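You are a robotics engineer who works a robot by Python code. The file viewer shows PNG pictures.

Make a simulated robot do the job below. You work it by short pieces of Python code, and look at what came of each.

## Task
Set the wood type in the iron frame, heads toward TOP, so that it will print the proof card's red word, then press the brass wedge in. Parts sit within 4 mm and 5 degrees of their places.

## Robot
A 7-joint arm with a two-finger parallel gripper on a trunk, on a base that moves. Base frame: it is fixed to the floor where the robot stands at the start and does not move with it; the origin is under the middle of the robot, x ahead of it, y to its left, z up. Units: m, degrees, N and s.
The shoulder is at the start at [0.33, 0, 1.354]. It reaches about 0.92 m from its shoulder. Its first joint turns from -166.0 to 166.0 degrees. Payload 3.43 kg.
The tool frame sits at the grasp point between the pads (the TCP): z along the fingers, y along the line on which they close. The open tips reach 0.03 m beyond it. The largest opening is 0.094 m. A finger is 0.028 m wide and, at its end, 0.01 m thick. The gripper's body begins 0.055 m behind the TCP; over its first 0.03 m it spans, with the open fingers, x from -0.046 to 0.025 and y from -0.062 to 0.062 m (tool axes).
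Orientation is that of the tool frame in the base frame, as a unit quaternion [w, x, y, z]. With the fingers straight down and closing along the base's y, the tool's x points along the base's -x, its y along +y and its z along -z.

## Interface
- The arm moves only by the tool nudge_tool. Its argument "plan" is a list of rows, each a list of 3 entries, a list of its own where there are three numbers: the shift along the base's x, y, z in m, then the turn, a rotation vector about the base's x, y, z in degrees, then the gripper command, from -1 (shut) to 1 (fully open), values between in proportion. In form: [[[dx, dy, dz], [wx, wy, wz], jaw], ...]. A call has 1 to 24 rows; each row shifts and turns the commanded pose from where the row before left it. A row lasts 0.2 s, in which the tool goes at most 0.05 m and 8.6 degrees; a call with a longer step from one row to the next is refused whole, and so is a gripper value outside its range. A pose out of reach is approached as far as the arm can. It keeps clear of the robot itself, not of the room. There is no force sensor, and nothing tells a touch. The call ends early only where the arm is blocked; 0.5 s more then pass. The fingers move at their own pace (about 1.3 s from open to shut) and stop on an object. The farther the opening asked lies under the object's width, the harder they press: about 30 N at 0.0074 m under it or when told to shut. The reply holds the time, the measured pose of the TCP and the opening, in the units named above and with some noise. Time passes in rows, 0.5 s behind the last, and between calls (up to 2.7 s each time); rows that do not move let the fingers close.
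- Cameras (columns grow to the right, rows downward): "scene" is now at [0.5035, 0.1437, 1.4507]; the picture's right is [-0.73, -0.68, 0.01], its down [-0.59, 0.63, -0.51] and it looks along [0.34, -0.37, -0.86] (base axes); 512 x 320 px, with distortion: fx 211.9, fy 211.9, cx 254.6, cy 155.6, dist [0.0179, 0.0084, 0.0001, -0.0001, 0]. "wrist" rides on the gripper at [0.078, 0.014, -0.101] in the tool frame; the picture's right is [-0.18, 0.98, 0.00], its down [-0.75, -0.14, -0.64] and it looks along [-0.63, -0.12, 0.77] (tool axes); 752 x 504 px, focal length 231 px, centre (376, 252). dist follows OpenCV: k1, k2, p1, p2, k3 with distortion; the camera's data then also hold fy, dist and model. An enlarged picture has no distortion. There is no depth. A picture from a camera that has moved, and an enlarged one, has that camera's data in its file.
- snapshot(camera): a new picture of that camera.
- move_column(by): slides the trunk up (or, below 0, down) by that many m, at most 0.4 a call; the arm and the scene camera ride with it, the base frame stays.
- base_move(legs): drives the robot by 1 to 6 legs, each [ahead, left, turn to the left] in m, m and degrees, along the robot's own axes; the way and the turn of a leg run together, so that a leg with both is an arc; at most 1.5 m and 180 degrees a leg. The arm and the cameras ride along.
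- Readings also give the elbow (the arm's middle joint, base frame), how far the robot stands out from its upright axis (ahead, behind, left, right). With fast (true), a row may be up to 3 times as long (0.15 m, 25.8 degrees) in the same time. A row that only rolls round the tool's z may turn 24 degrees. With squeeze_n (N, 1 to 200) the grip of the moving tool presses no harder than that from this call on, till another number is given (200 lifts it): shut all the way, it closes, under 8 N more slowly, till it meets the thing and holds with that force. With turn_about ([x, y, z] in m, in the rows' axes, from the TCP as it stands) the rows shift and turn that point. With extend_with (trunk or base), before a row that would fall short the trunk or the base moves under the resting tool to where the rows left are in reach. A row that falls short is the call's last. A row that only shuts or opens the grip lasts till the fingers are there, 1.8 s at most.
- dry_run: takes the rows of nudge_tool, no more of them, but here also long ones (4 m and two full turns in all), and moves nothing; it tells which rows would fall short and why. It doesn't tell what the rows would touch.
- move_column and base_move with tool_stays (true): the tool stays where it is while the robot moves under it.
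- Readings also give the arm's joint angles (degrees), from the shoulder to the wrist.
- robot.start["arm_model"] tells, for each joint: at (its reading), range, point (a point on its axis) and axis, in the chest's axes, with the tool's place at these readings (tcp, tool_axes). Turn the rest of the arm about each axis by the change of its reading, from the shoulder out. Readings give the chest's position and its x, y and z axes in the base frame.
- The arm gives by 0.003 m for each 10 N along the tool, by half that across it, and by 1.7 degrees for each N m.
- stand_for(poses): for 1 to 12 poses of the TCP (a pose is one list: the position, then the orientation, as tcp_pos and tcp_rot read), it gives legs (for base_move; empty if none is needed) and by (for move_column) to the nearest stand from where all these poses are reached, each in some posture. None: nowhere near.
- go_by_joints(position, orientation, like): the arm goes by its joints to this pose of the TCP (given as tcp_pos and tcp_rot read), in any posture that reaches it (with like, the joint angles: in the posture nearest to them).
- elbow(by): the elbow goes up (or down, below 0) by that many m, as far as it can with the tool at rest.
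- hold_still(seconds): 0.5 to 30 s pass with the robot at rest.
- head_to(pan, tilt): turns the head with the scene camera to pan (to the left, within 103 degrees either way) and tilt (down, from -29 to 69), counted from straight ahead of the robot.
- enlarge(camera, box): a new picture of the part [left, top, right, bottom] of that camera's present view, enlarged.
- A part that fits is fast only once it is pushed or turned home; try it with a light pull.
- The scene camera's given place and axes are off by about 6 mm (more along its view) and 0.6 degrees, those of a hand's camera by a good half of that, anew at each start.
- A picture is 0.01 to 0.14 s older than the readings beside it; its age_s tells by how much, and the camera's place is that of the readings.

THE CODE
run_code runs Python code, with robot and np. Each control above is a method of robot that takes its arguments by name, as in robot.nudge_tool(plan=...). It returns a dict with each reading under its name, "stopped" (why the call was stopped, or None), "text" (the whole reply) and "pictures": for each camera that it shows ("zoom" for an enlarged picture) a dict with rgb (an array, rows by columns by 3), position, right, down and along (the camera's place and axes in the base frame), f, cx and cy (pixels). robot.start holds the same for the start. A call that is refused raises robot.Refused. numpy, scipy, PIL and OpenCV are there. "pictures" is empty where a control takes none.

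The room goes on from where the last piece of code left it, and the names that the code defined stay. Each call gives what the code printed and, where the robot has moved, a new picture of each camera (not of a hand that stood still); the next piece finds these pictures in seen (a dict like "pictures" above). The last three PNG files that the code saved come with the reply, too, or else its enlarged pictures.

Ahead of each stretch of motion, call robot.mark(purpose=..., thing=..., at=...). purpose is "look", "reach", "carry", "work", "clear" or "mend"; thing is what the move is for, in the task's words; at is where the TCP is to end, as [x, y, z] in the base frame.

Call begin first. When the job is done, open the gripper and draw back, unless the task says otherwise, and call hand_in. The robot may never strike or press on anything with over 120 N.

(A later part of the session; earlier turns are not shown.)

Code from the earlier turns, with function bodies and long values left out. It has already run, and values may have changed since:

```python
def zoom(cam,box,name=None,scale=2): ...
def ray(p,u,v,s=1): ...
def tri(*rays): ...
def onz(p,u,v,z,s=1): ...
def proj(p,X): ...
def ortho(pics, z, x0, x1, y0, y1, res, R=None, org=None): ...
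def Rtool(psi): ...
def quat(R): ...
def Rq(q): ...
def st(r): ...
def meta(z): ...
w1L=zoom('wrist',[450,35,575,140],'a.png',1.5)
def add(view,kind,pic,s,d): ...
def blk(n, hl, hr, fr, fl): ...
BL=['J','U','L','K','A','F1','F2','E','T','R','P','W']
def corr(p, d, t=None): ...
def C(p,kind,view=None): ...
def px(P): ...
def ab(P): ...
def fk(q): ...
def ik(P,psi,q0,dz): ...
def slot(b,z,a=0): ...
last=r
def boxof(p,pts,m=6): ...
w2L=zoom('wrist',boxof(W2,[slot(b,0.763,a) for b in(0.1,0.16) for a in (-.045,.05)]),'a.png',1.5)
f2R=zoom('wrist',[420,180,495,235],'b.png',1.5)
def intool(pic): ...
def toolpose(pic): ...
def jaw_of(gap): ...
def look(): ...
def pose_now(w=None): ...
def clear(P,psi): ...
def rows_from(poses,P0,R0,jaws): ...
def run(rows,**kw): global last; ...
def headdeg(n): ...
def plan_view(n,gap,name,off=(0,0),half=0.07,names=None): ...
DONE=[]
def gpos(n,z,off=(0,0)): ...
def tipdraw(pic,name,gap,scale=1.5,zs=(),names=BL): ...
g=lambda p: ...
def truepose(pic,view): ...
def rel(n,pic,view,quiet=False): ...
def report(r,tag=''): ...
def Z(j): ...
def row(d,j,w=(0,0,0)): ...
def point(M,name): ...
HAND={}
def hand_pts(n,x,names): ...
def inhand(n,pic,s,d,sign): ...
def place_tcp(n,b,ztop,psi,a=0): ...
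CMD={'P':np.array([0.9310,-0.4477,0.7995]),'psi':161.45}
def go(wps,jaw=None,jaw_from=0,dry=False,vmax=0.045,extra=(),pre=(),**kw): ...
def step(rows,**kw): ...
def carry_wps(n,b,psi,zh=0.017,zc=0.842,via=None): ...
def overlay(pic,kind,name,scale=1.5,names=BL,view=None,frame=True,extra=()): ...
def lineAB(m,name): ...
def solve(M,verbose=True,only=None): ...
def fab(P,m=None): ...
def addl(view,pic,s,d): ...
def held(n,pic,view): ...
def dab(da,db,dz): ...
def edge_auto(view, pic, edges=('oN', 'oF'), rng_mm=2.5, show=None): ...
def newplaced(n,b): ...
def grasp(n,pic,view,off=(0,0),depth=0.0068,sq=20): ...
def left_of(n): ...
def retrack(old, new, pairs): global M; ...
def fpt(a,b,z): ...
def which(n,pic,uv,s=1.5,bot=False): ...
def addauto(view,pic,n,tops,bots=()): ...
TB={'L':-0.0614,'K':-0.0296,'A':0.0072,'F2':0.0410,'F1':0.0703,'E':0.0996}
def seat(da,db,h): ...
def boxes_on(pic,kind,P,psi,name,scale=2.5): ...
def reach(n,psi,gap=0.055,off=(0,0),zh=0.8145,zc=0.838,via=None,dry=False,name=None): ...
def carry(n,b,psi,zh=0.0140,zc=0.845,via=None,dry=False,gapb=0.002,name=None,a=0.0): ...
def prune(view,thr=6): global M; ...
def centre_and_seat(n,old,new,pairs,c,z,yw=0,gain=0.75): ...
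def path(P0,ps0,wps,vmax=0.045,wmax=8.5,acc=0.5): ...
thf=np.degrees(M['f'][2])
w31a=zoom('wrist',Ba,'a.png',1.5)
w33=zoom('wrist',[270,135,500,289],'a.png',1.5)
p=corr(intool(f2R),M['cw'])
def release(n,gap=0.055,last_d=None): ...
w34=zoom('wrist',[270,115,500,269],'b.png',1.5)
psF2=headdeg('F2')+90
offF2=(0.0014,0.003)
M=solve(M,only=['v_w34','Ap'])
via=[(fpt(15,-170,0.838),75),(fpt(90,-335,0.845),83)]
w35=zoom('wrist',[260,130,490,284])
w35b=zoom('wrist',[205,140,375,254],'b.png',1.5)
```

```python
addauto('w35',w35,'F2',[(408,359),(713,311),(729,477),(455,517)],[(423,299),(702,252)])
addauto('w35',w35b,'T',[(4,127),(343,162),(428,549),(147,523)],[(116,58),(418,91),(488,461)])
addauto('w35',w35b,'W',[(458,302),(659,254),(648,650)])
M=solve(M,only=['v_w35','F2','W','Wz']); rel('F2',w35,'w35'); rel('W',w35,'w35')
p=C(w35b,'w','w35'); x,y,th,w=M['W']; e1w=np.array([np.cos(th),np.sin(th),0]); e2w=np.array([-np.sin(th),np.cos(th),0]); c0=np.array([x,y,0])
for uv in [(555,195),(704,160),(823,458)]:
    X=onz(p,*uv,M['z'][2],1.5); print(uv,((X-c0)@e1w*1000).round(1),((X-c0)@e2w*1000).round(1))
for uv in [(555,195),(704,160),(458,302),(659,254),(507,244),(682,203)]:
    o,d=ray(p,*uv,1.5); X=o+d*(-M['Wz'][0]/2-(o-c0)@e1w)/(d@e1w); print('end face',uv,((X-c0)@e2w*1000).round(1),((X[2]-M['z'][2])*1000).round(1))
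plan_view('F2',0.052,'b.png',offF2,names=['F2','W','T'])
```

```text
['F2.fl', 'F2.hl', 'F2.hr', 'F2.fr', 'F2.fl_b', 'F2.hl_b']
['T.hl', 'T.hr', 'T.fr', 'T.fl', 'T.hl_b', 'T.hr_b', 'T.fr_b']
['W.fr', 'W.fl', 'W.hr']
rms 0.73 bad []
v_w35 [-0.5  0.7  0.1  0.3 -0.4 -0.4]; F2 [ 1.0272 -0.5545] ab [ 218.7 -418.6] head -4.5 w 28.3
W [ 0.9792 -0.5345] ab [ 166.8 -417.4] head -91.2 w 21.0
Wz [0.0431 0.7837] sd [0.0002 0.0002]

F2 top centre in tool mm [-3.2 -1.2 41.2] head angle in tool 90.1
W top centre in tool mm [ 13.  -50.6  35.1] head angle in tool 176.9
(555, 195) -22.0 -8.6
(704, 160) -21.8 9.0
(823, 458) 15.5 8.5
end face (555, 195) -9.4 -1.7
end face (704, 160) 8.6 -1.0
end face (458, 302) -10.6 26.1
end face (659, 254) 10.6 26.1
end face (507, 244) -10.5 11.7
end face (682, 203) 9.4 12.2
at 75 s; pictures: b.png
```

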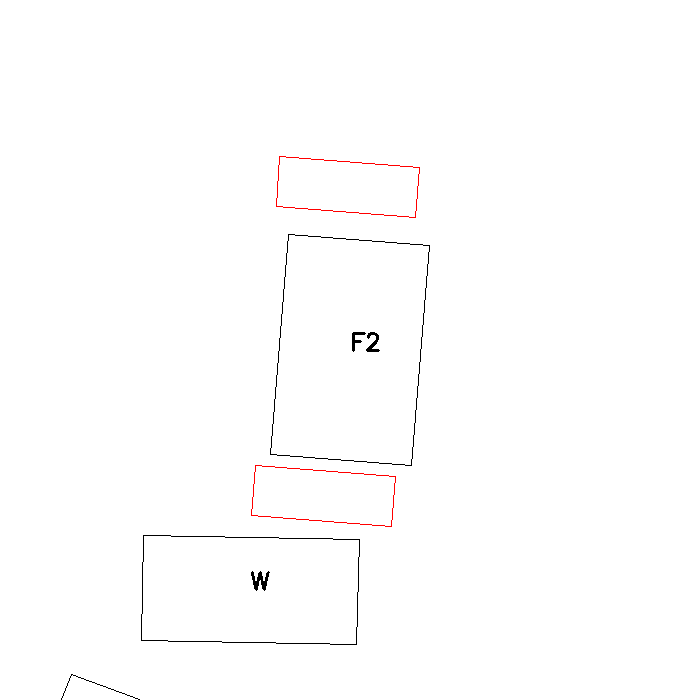

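```python
grasp('F2',w35,'w35',off=offF2)
w36=zoom('wrist',[290,150,470,270],'a.png',1.5)
w36b=zoom('wrist',[230,130,490,304]); overlay(w36b,'w','b.png',names=['W','T'])
```

```text
true-cmd [ 0.1  0.2 -1. ] d [ -0.1  -0.2 -17.9]
 at [ 1.0299 -0.553   0.7993] psi 85.58 tilt [-0.26 -0.15] read [1.0318, -0.5533, 0.8018] gap 0.0439 q [-18.5, 69.3, 93.4, 53.8, -75.1, -75.4, 35.3] t 76.6 None
cmd [ 1.0288 -0.5516  0.8006] cam-cmd [ 1.1 -1.4 -1.3] read-cmd [ 3.  -1.7  1.2]
at 77 s; pictures: scene, wrist, a.png, b.png
```

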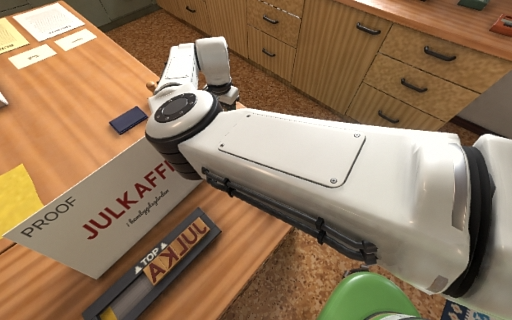

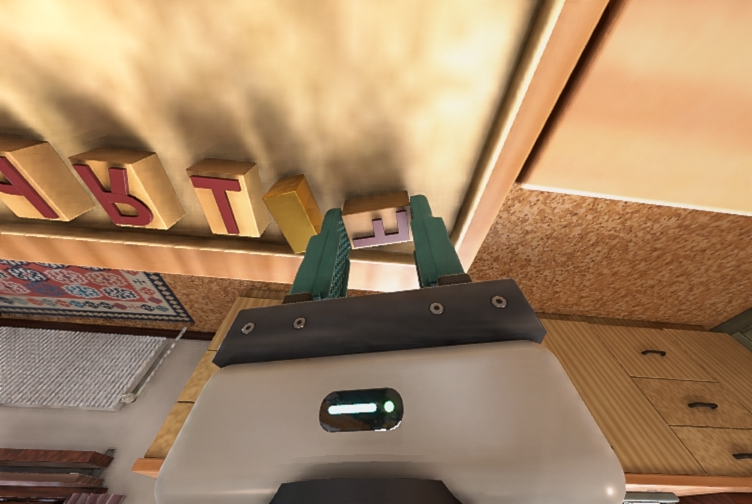

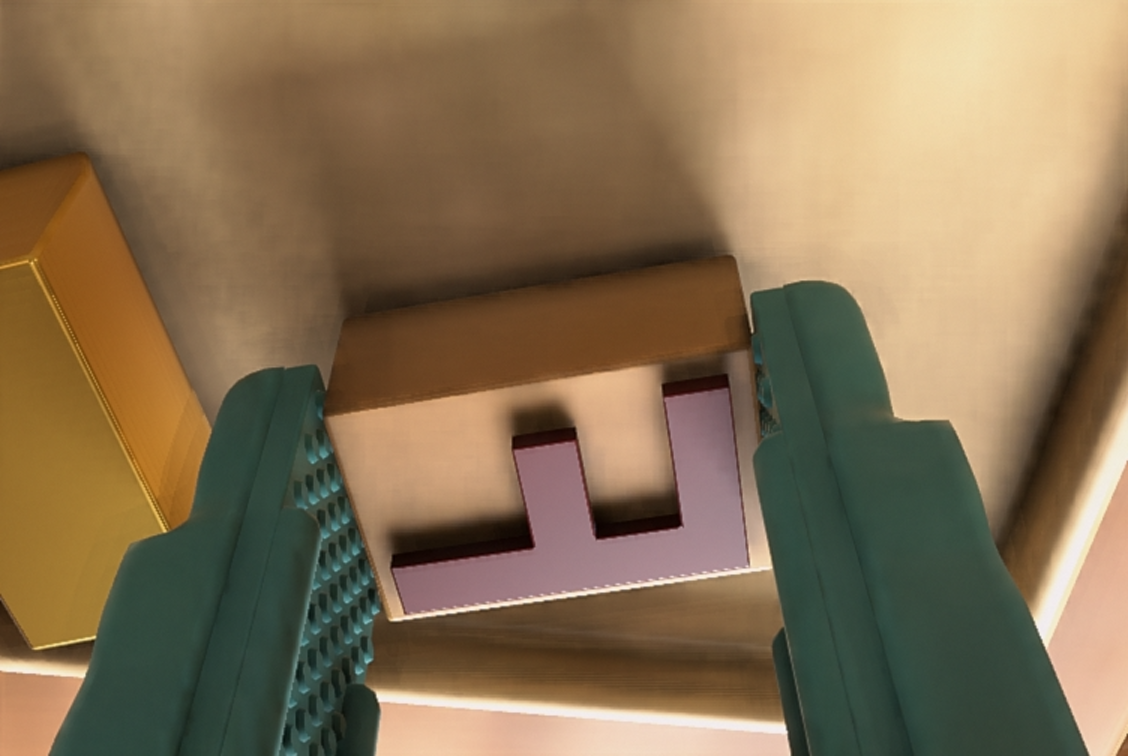

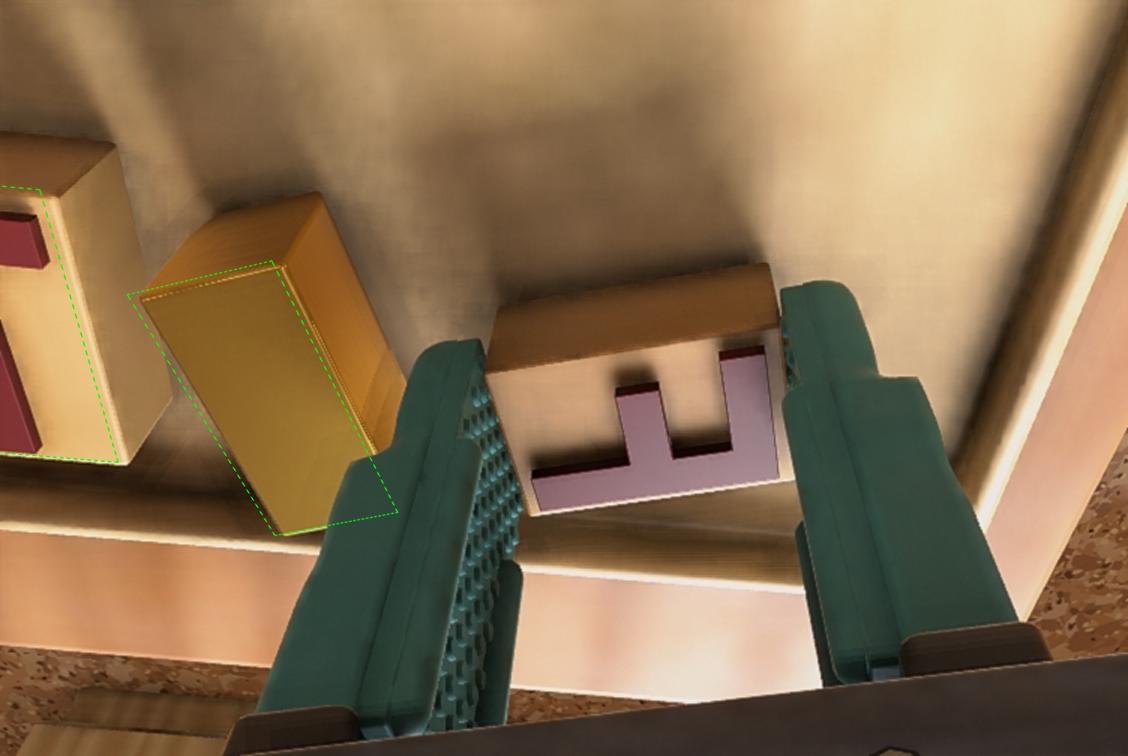

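```python
inhand('F2',w36,1.5,{'fl':(325,415),'hl':(752,345),'fr':(388,622),'fl_b':(344,318),'hl_b':(735,254)},1)
DONE.append('F2')
def carry(n,b,psi,zh=0.0140,zc=0.845,via=None,dry=False,gapb=0.002,name=None,a=0.0,lift=0.030):
    P0,ps0=CMD['P'],CMD['psi']; zt=M['Wz'][1] if n=='W' else M['z'][1]
    T=place_tcp(n,b+gapb,zt+zh,psi,a)
    robot.mark(purpose='carry',thing=name or 'wood type '+n[0],at=[float(a) for a in place_tcp(n,b,zt,psi)])
    if via is None: via=[(np.r_[(P0[:2]+T[:2])/2,zc],(ps0+psi)/2)]
    u0=via[0][0]-P0;u0[2]=0;u0/=np.linalg.norm(u0); u=T-via[-1][0];u[2]=0;u/=np.linalg.norm(u)
    w=[(np.r_[P0[:2]+u0[:2]*0.001,P0[2]+lift],ps0)]+via+[(np.r_[T[:2]-u[:2]*0.02,T[2]+0.027],psi),(T+[0,0,0.016],psi)]
    return go(w,extra=[row([0,0,-0.009],-1),row([0,0,-0.005],-1),row([0,0,-0.002],-1)],dry=dry)
via=[(fpt(90,-340,0.852),83),(fpt(15,-170,0.848),75)]
carry('F2',TB['F2'],thf+90,via=via,a=0.0005,lift=0.04)
Ba=[220,0,480,174];Bb=[280,170,480,304]
w37a=zoom('wrist',Ba,'a.png',1.5)
w37b=zoom('wrist',Bb,'b.png',1.5)
```

```text
F2 top centre in tool mm [-2.4  0.2 22.8] yaw 90.0 roll 1.1 w 28.3 res [-1.9 -1.8  1.7  0.5  2.2 -1.  -1.   1.4 -1.5  1.1]
rows 18 card clearance 0.035
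 at [ 0.9922 -0.0448  0.8124] psi 68.76 tilt [-0.05 -0.18] read [0.9931, -0.0453, 0.8137] gap 0.0439 q [-87.1, 79.1, 112.1, 85.7, -80.1, -67.4, 87.2] t 80.7 None
cmd [ 0.9926 -0.0433  0.8142] cam-cmd [-0.4 -1.5 -1.8] read-cmd [ 0.5 -2.  -0.5]
at 81 s; pictures: scene, wrist, a.png, b.png
```

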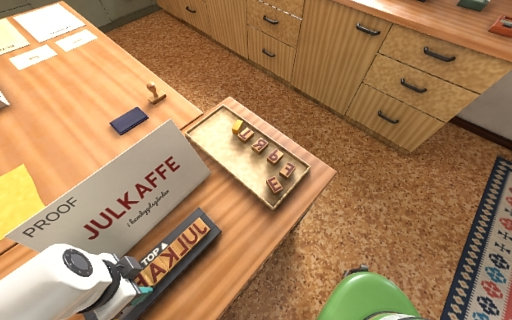

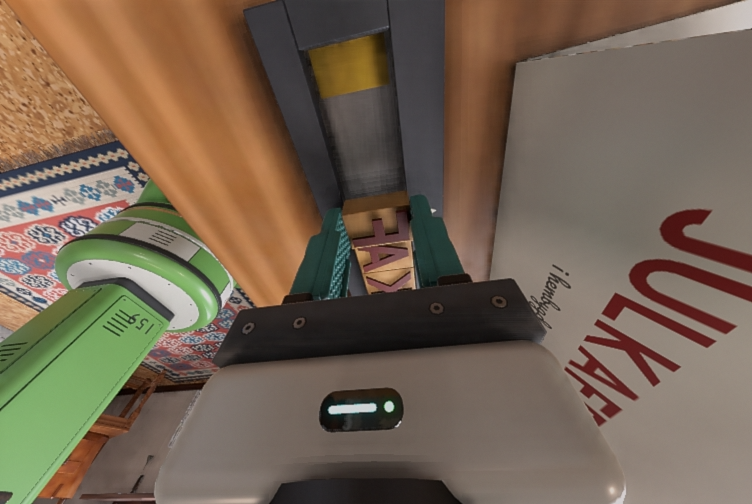

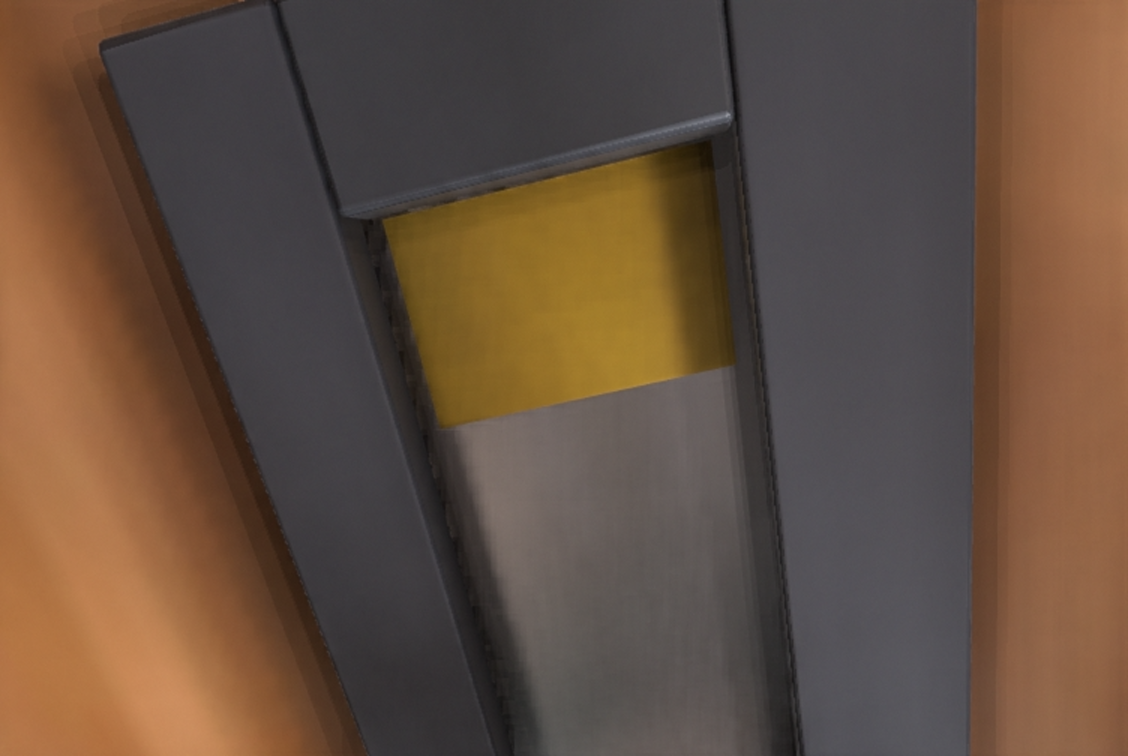

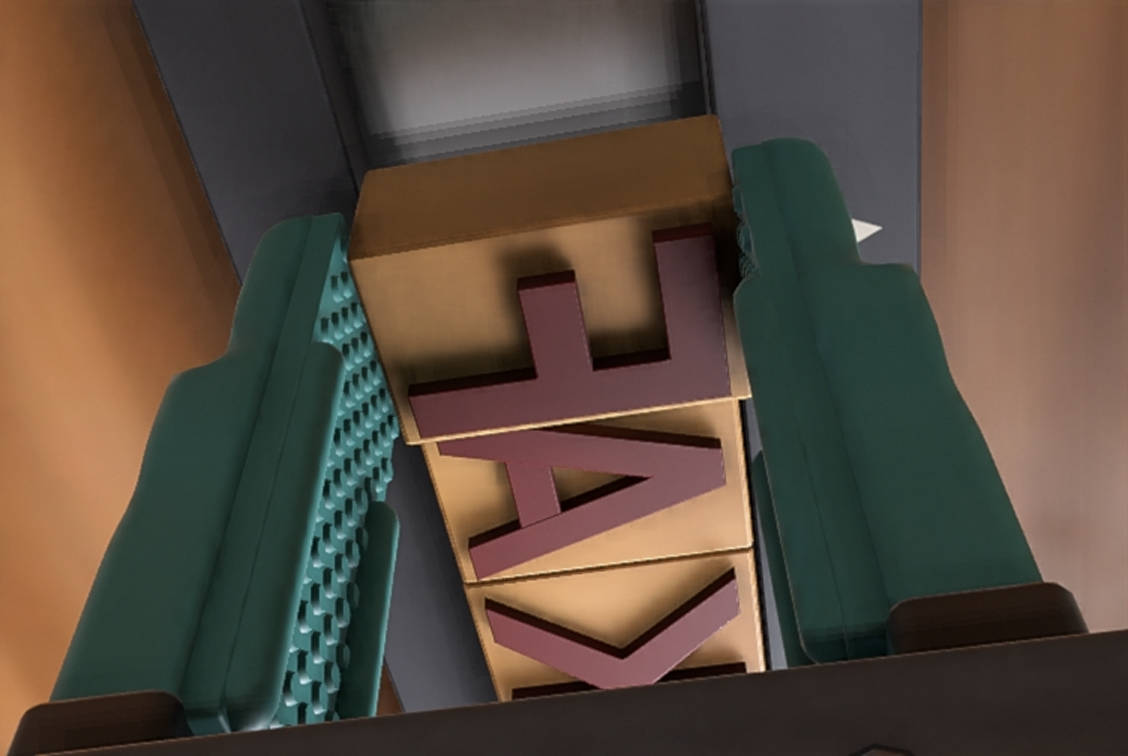

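```python
add('w37','w',w37a,1.5,{'f.oNL':(99,47),'f.sNL':(277,2)})
addl('w37',w37a,1.5,{'oN':[(368,756)],'iN':[(345,225),(495,750)],'iF':[(736,130),(799,750)],'oF':[(976,0),(969,750)]})
addl('w37',w37b,1.5,{'oN':[(134,0),(240,278)],'iN':[(300,0),(357,190)],'iF':[(703,0),(713,110)],'oF':[(921,0),(919,270)]})
add('w37','w',w37b,1.5,{'T3.La':(882,228),'Ap.fr':(464,583),'Ap.hr':(752,546)})
M=solve(M,only=['v_w37'])
inhand('F2',w37b,1.5,{'fl':(349,260),'hl':(733,197),'fr':(407,446),'fl_b':(367,172),'hl_b':(717,113)},1)
HAND['F2'][2]=0.023; HAND['F2'][4]=0.007
c,z,yw=held('F2',w37b,'w37')
p=C(w37a,'w','w37')
for uv in [(383,220),(710,141),(735,366),(442,428)]: print('patch',fab(onz(p,*uv,M['zfl'][0],1.5)))
for uv in [(339,210),(733,117)]: print('left wall',fab(onz(p,*uv,M['f'][3],1.5)))
print(left_of('A'))
```

```text
rms 0.75 bad []
v_w37 [ 0.3 -0.5  1.4 -0.3 -0.1  1.4]; 
F2 top centre in tool mm [-2.6  0.2 23. ] yaw 89.9 roll 1.4 w 28.4 res [-1.3 -1.6  1.4 -0.2  1.6 -1.3 -1.7  1.4 -0.8  1.8]
hl_b [23.3 54.8] above wall 2.8 above floor 13.8
hr_b [23.5 26.4] above wall 2.7 above floor 13.7
fr_b [-20.7  26.2] above wall 2.6 above floor 13.7
fl_b [-20.9  54.5] above wall 2.7 above floor 13.8
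bottom centre [ 1.31 40.47] yaw err 0.30 true-cmd [ 0.  -2.1 -0.4] tips above wall 15.5
patch [-20.5091 136.6268]
patch [ 20.0699 136.5867]
patch [ 20.0075 114.7071]
patch [-20.2783 114.8637]
left wall [-22.7401 137.675 ]
left wall [ 22.4773 137.386 ]
0.02499408317141832
at 81 s; pictures: none, as the robot has not moved
```

```python
print(centre_and_seat('F2','w37','w38',[(w37a,Ba),(w37b,Bb)],c,z,0))
w39a=zoom('wrist',Ba,'a.png',1.5)
w39b=zoom('wrist',Bb,'b.png',1.5)
```

```text
at [ 0.9931 -0.0438  0.812 ] psi 68.83 tilt [-0.09 -0.27] read [0.9927, -0.0432, 0.8113] gap 0.0439 q [-87.1, 79.0, 112.1, 85.5, -80.1, -67.4, 87.5] t 81.2 None
cmd [ 0.9919 -0.0424  0.8129] cam-cmd [ 1.2 -1.4 -0.9] read-cmd [ 0.8 -0.8 -1.6]
rms 3.31 bad [('w38', 'f.sNL', array([-2.1, -8.4])), ('w38', 'ln.iN.0', array([-35.8,   8. ]))]
v_w38 [-0.6  0.2  1.1 -0.5 -0.   3.1]; 
rms 0.88 bad []
v_w38 [-0.5 -0.1  0.7 -0.7  0.6  1.6]; 
hl_b [22.8 55.9] above wall 1.7 above floor 12.7
hr_b [23.  27.5] above wall 1.6 above floor 12.7
fr_b [-21.2  27.2] above wall 1.6 above floor 12.7
fl_b [-21.3  55.6] above wall 1.7 above floor 12.7
bottom centre [ 0.83 41.57] yaw err 0.38 true-cmd [ 0.8 -1.6 -0.1] tips above wall 14.5
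 at [ 0.9907 -0.0439  0.8001] psi 68.80 tilt [ 0.04 -0.19] read [0.9914, -0.0439, 0.7997] gap 0.0439 q [-87.1, 77.8, 112.7, 84.7, -79.1, -66.6, 87.7] t 82.4 None
cmd [ 0.9907 -0.0434  0.8002] cam-cmd [-0.1 -0.6 -0.1] read-cmd [ 0.7 -0.5 -0.5]
True
at 82 s; pictures: scene, wrist, a.png, b.png
```

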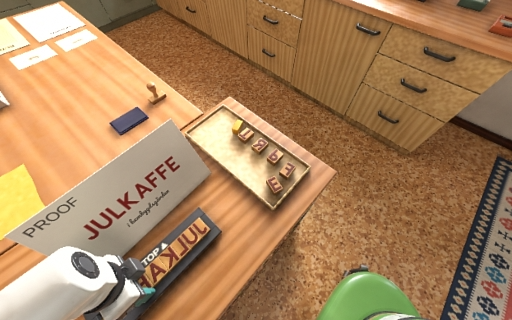

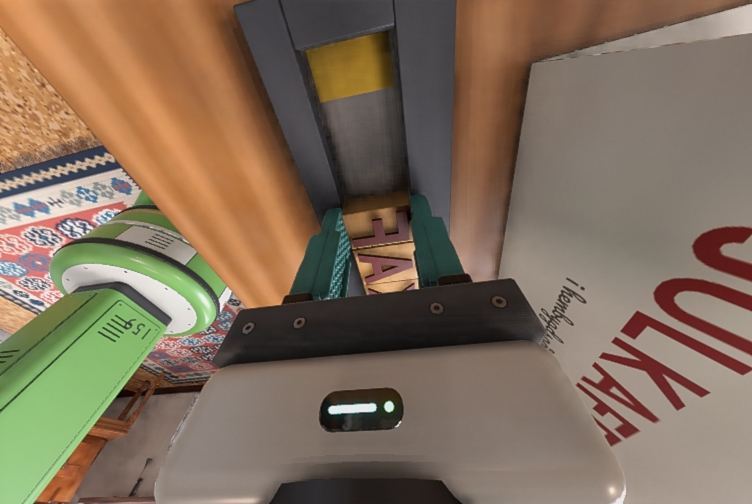

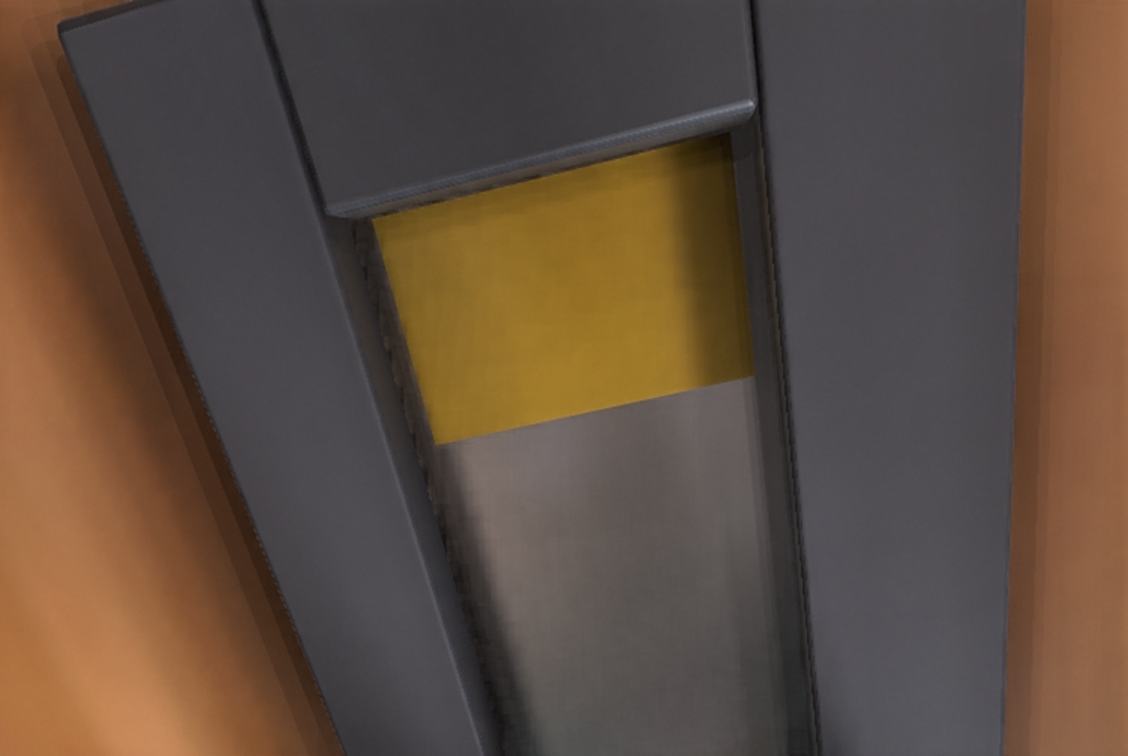

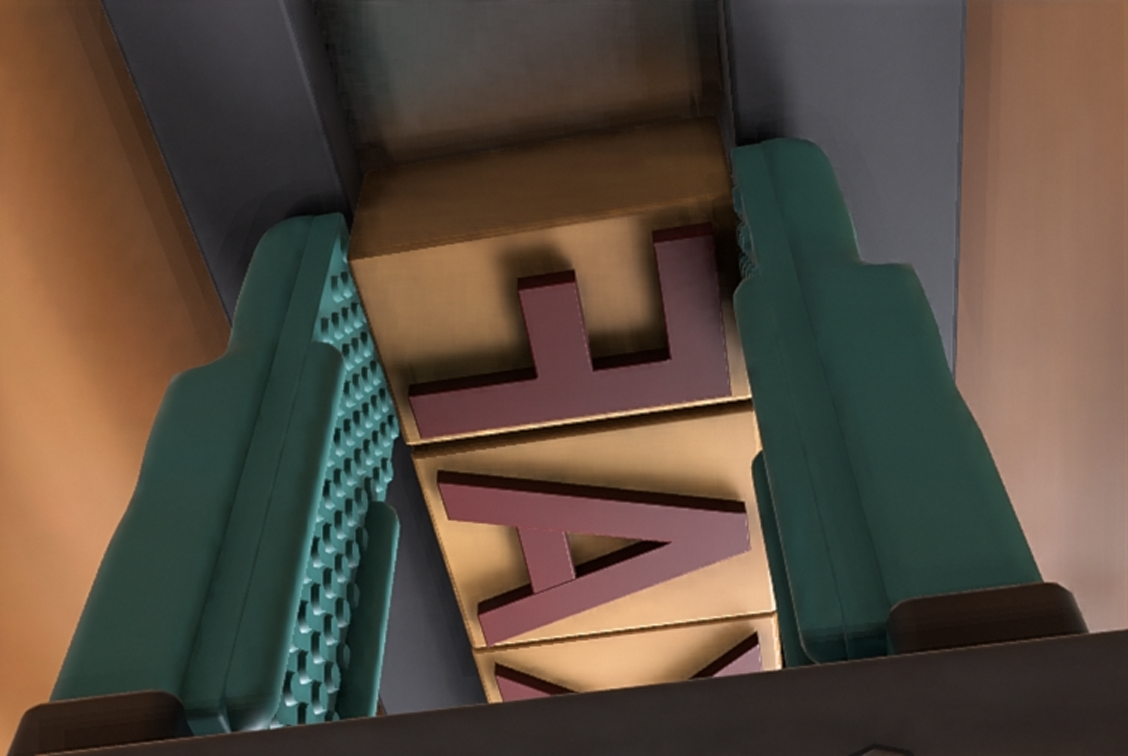

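```python
_point3=point
def point(M,name):
    if name.startswith('P4.'):
        b0,b1,ha,ac=M['P4']; x,y,th=M['f'][:3]
        b={'R':b0,'L':b1}[name[4]]; a=ac+ha*{'F':1,'N':-1}[name[3]]
        return np.array([x+a*np.cos(th)-b*np.sin(th),y+a*np.sin(th)+b*np.cos(th),M['zfl'][0]])
    return _point3(M,name)
M['P4']=np.array([0.1147,0.1366,0.0202,0.0])
add('w37','w',w37a,1.5,{'P4.NL':(383,220),'P4.FL':(710,141),'P4.FR':(735,366),'P4.NR':(442,428)})
add('w2','w',w2L,1.5,{'P4.FR':(371,541),'P4.FL':(489,521)})
add('w1','w',w1L,1.5,{'P4.FR':(551,517),'P4.FL':(663,498)})
add('w31','w',w31a,1.5,{'P4.NR':(302,55)})
add('w39','w',w39a,1.5,{'f.oNL':(58,31),'P4.NL':(372,219),'P4.FL':(731,132),'P4.FR':(753,375),'P4.NR':(436,445)})
addl('w39',w39a,1.5,{'oN':[(343,756)],'iN':[(328,225),(491,750)],'iF':[(759,130),(817,750)],'oF':[(1026,0),(1004,750)]})
addl('w39',w39b,1.5,{'oN':[(103,0),(230,325)],'iN':[(286,0),(348,195)],'iF':[(724,0),(733,140)],'oF':[(967,0),(955,375)]})
add('w39','w',w39b,1.5,{'Ap.fl':(412,458),'Ap.fr':(474,647),'Ap.hr':(775,611)})
M=solve(M,only=['v_w39','v_w37','P4','zfl']); c,z,yw=held('F2',w39b,'w39')
psF1=headdeg('F1')+90; offF1=(0,0.003)
plan_view('F1',0.053,'b.png',offF1,names=['F1','E','P'])
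cp=np.array(last['chest position']);cR=np.array(last['chest axes']).T
```

```text
rms 0.81 bad []
v_w39 [ 0.4 -0.3  0.5 -0.2 -0.1 -0.7]; v_w37 [ 0.3 -0.5  1.4 -0.3 -0.1  1.4]; P4 [ 0.1148  0.1366  0.0202 -0.0001] sd [0.0001 0.0002 0.0001 0.0001]
zfl [0.7573] sd [0.0004]

hl_b [21.6 55.2] above wall -10.4 above floor 0.5
hr_b [21.7 26.8] above wall -10.5 above floor 0.4
fr_b [-22.5  26.7] above wall -10.6 above floor 0.3
fl_b [-22.6  55.1] above wall -10.5 above floor 0.4
bottom centre [-0.47 40.94] yaw err 0.22 true-cmd [ 0.3 -0.9  0.4] tips above wall 2.3
at 82 s; pictures: b.png
```

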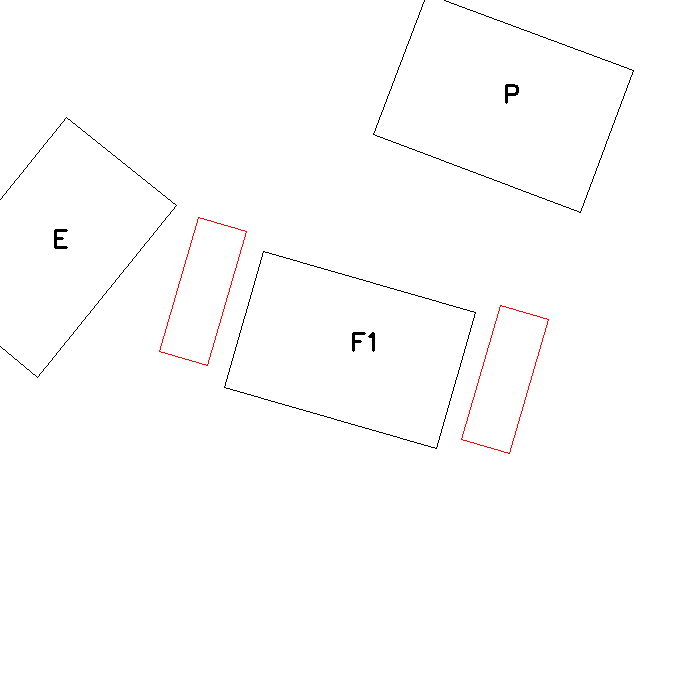

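```python
CMD['P']=truepose(w39b,'w39')[0]; newplaced('F2',0.0409)
release('F2',gap=0.053)
w40=zoom('wrist',[220,0,500,188],'b.png',1.5); w40b=zoom('wrist',[270,135,500,289],'c.png',1.5)
psF1=headdeg('F1')+270
reach('F1',psF1,gap=0.053,off=offF1,dry=True)
```

```text
at [ 0.9893 -0.0445  0.8211] psi 68.79 tilt [ 0.03 -0.1 ] read [0.9904, -0.0459, 0.8212] gap 0.053 q [-87.8, 79.5, 111.3, 87.1, -79.9, -68.3, 86.9] t 83.8 None
cmd [ 0.9911 -0.0442  0.8226] cam-cmd [-1.7 -0.2 -1.5] read-cmd [-0.7 -1.7 -1.4]
rows 14 card clearance 0.059
[[  0.982  -0.062   0.825  72.735]
 [  0.963  -0.096   0.829  80.919]
 [  0.944  -0.131   0.832  89.102]
 [  0.926  -0.165   0.835  97.286]
 [  0.908  -0.199   0.837 105.47 ]
 [  0.89   -0.232   0.838 113.653]
 [  0.873  -0.264   0.838 121.837]
 [  0.858  -0.291   0.838 130.021]
 [  0.844  -0.317   0.837 138.205]
 [  0.83   -0.344   0.837 146.388]
 [  0.815  -0.373   0.835 154.572]
 [  0.795  -0.409   0.833 162.113]
 [  0.781  -0.434   0.827 163.819]
 [  0.778  -0.441   0.814 163.819]]
every row is in reach
at 84 s; pictures: scene, wrist, b.png, c.png
```

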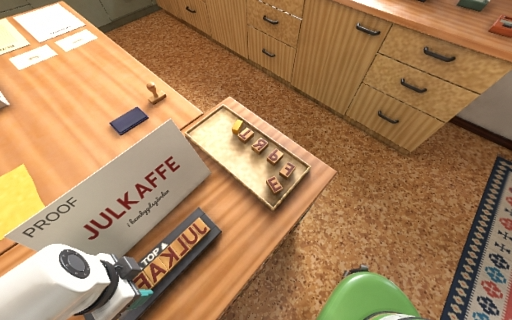

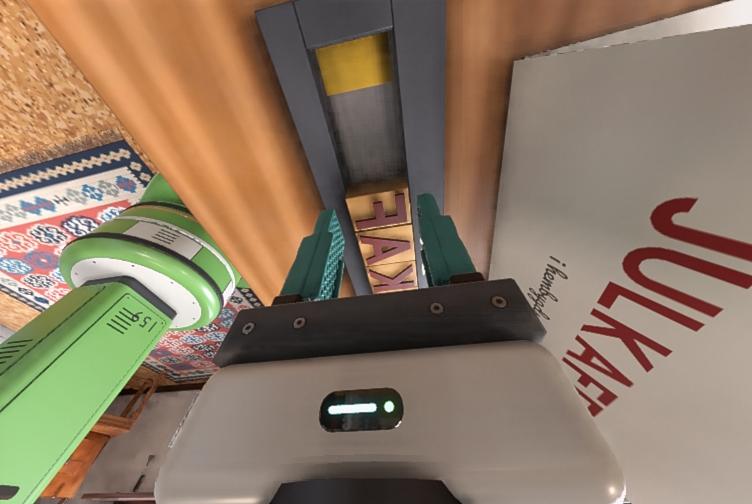

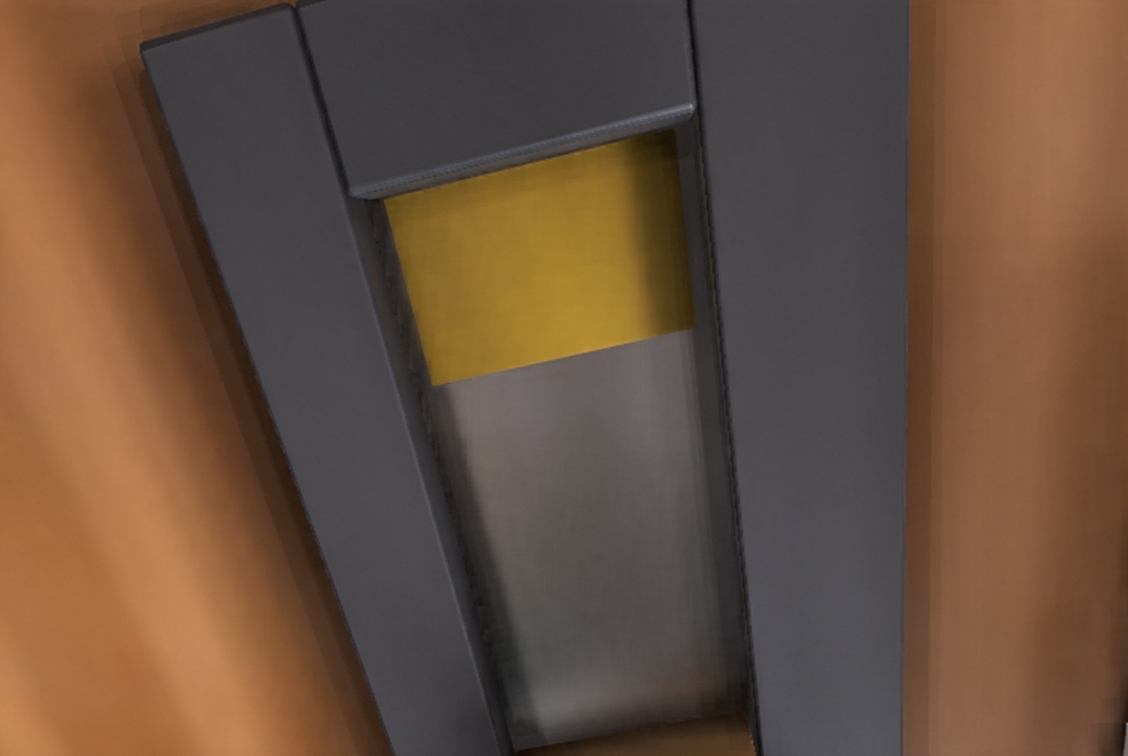

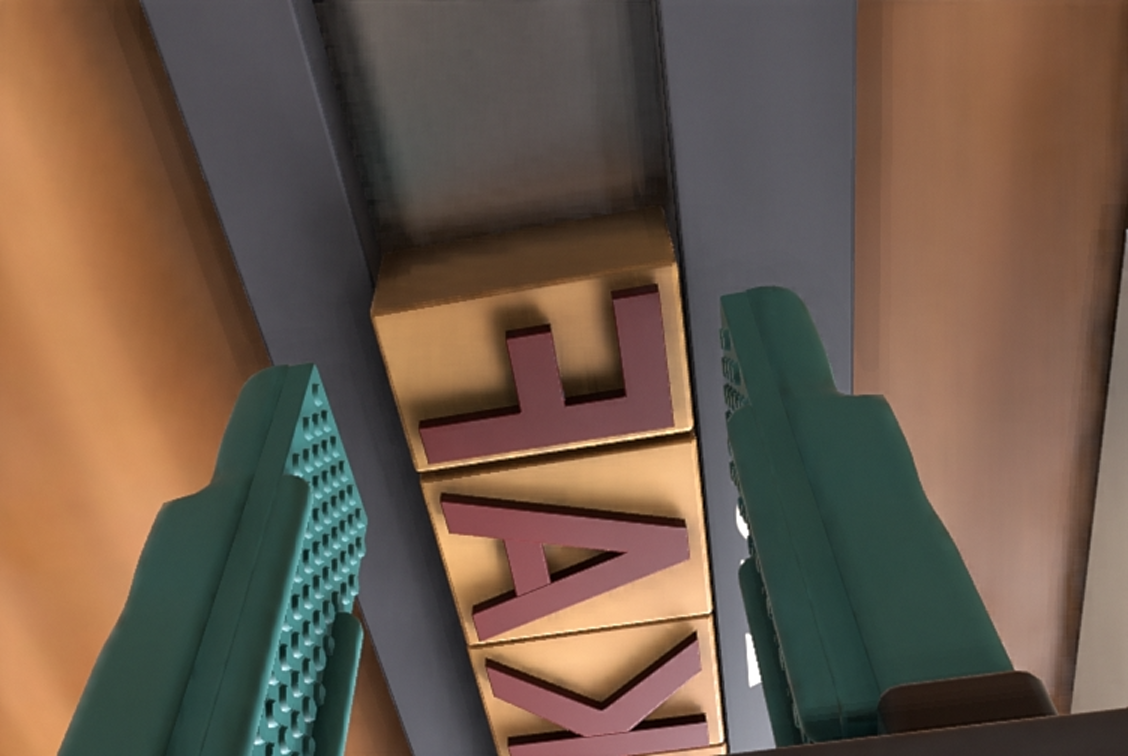

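```python
add('w40','w',w40,1.5,{'f.oNL':(139,48),'f.sNL':(296,6),'P4.NL':(384,200),'P4.FL':(674,130),'P4.FR':(693,327),'P4.NR':(433,386)})
addl('w40',w40,1.5,{'oN':[(390,756)],'oF':[(911,0),(903,750)]})
addl('w40',w40b,1.5,{'oN':[(143,0),(274,364)],'oF':[(858,0),(853,390)]})
add('w40','w',w40b,1.5,{**blk('F2p',(678,261),(693,430),(417,471),(371,315)),**blk('Ap',(695,437),(712,612),(468,645),(420,481))})
M=solve(M,only=['v_w40','F2p','Ap'])
reach('F1',psF1,gap=0.053,off=offF1)
w41=zoom('wrist',[280,130,500,277]); overlay(w41,'w','a.png',names=[n for n in BL if n not in DONE+['J0']])
```

```text
rms 0.78 bad []
v_w40 [ 0.7 -0.3  0.6 -0.8 -1.2 -1. ]; F2p [ 0.9905 -0.0467] ab [-0.4 41. ] head -21.2 w 28.2
Ap [ 0.978  -0.0791] ab [-0.3  6.3] head -21.0 w 37.4

rows 14 card clearance 0.059
 at [ 0.7784 -0.4395  0.8146] psi 163.96 tilt [ 0.37 -0.11] read [0.7789, -0.441, 0.8155] gap 0.053 q [-49.2, 50.8, 101.7, 117.5, -49.9, -98.7, -74.5] t 87.1 None
cmd [ 0.7776 -0.4413  0.8145] cam-cmd [0.9 1.7 0.1] read-cmd [1.3 0.3 1. ]
at 87 s; pictures: scene, wrist, a.png
```

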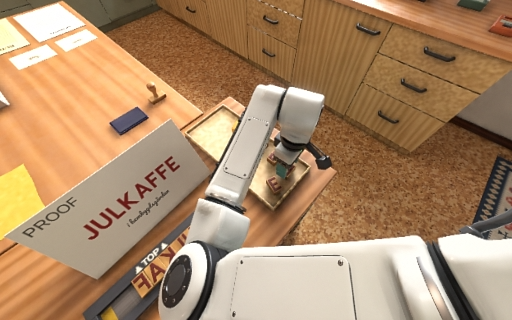

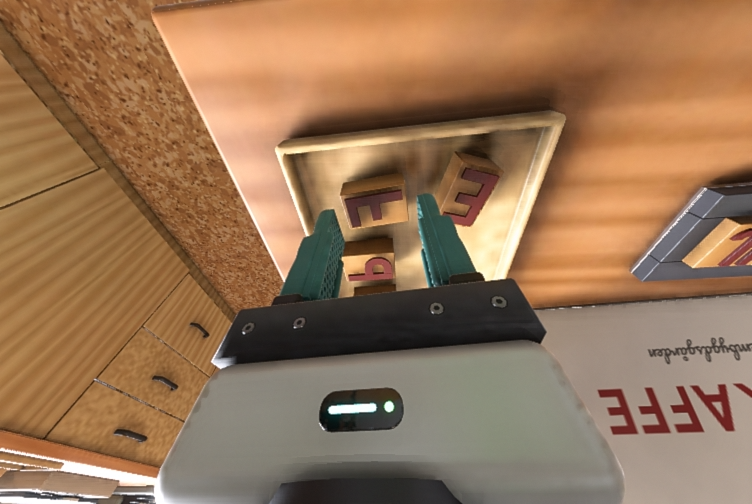

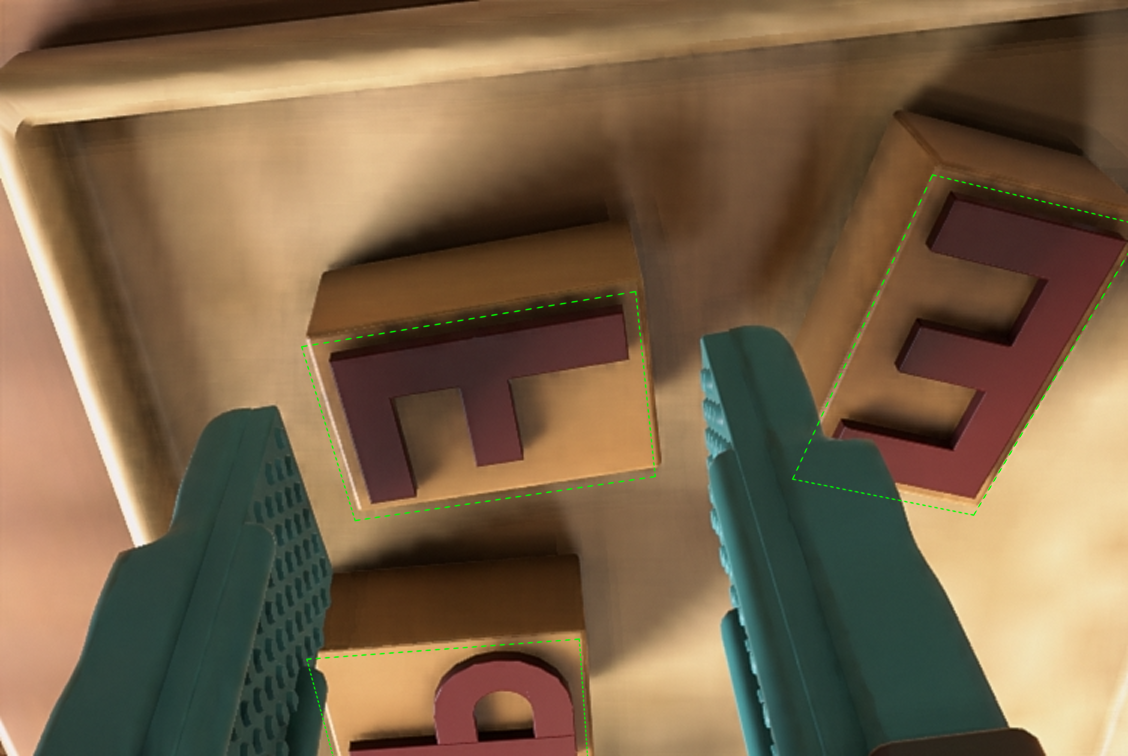

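```python
addauto('w41',w41,'F1',[(306,338),(642,283),(660,464),(360,511)],[(323,272),(629,219)])
addauto('w41',w41,'E',[(940,166),(977,508)],[(897,110)])
addauto('w41',w41,'P',[(585,629)],[(579,554)])
M=solve(M,only=['v_w41','F1']); rel('F1',w41,'w41')
grasp('F1',w41,'w41',off=offF1)
w42=zoom('wrist',[290,150,470,270],'a.png',1.5)
```

```text
['F1.hr', 'F1.fr', 'F1.fl', 'F1.hl', 'F1.hr_b', 'F1.fr_b']
['E.hl', 'E.fr', 'E.hl_b']
['P.hl', 'P.hl_b']
rms 0.94 bad []
v_w41 [ 0.3 -0.9  0.6 -1.9 -1.8  0.3]; F1 [ 0.7747 -0.4404] ab [ -58.  -404.3] head -106.1 w 28.3

F1 top centre in tool mm [ 4.5 -0.9 38. ] head angle in tool -89.9
true-cmd [1.4 0.6 0.9] d [ -1.4  -0.6 -14.8]
 at [ 0.7776 -0.4415  0.7995] psi 163.87 tilt [ 0.26 -0.3 ] read [0.7781, -0.4408, 0.7995] gap 0.044 q [-49.8, 49.9, 103.3, 116.0, -48.4, -97.0, -73.5] t 89.0 None
cmd [ 0.7776 -0.4413  0.8006] cam-cmd [ 0.  -0.2 -1.1] read-cmd [ 0.5  0.5 -1.1]
at 89 s; pictures: scene, wrist, a.png
```

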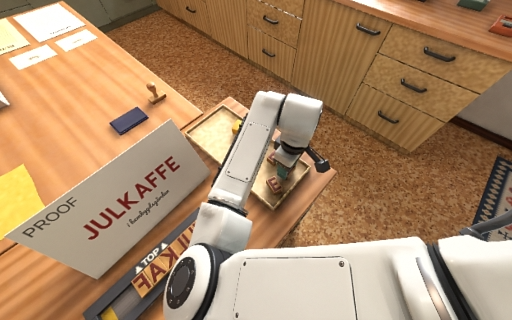

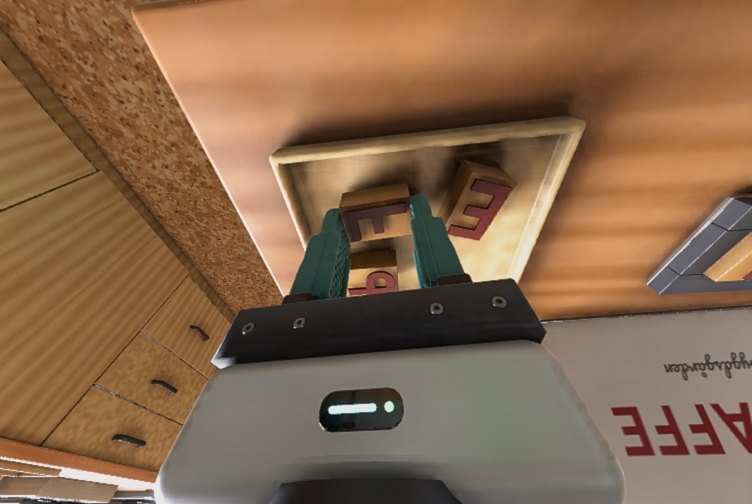

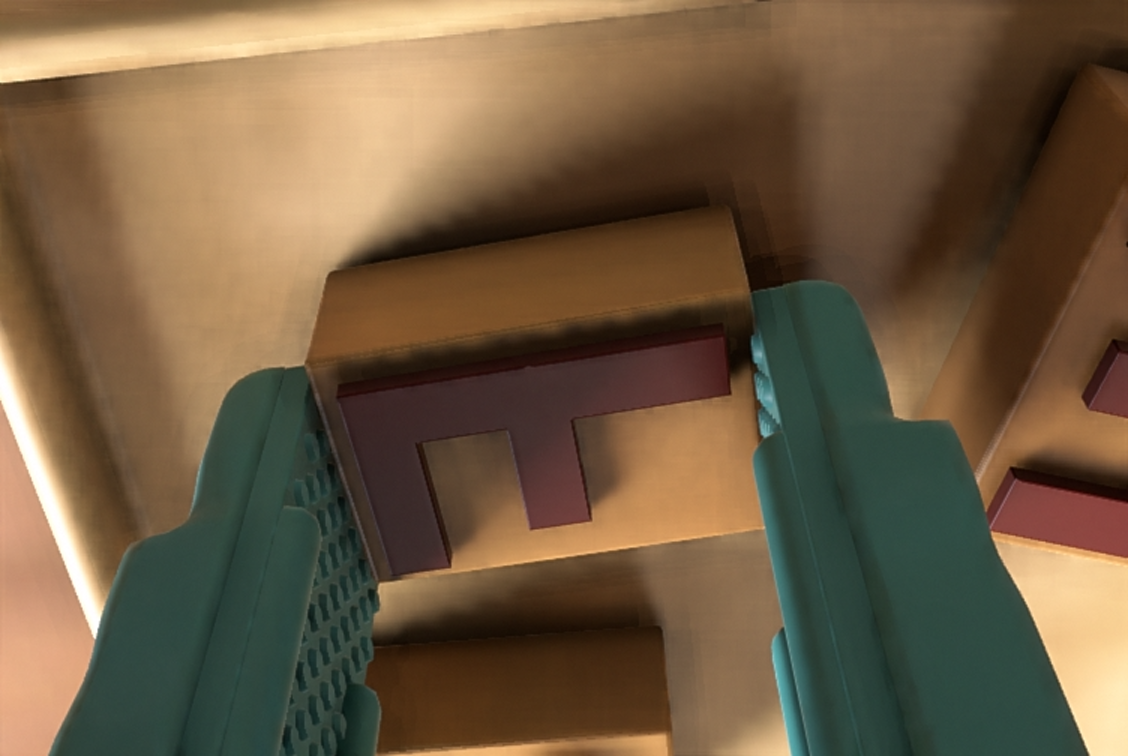

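```python
inhand('F1',w42,1.5,{'hr':(306,365),'fr':(751,289),'hl':(378,582),'hr_b':(329,272),'fr_b':(731,204)},-1)
DONE.append('F1'); TB['F1']=0.0703
carry('F1',TB['F1'],thf+270,a=0.001,lift=0.034,zc=0.847)
Ba=[250,0,470,147];Bb=[280,130,480,264]
w43a=zoom('wrist',Ba,'a.png',1.5)
w43b=zoom('wrist',Bb,'b.png',1.5)
```

```text
F1 top centre in tool mm [ 4.1  0.4 21.8] yaw -90.2 roll 0.7 w 28.2 res [ 0.4 -1.6 -0.3  1.1 -0.3  0.6 -0.2  0.6 -0.7 -0.5]
rows 17 card clearance 0.055
 at [ 1.0039 -0.0122  0.8126] psi 248.50 tilt [0.33 0.12] read [1.0047, -0.015, 0.8116] gap 0.044 q [-92.7, 57.8, 85.8, 82.5, -57.6, -89.4, -78.5] t 92.8 None
cmd [ 1.0051 -0.0144  0.8132] cam-cmd [-1.2  2.2 -0.6] read-cmd [-0.4 -0.6 -1.6]
at 93 s; pictures: scene, wrist, a.png, b.png
```

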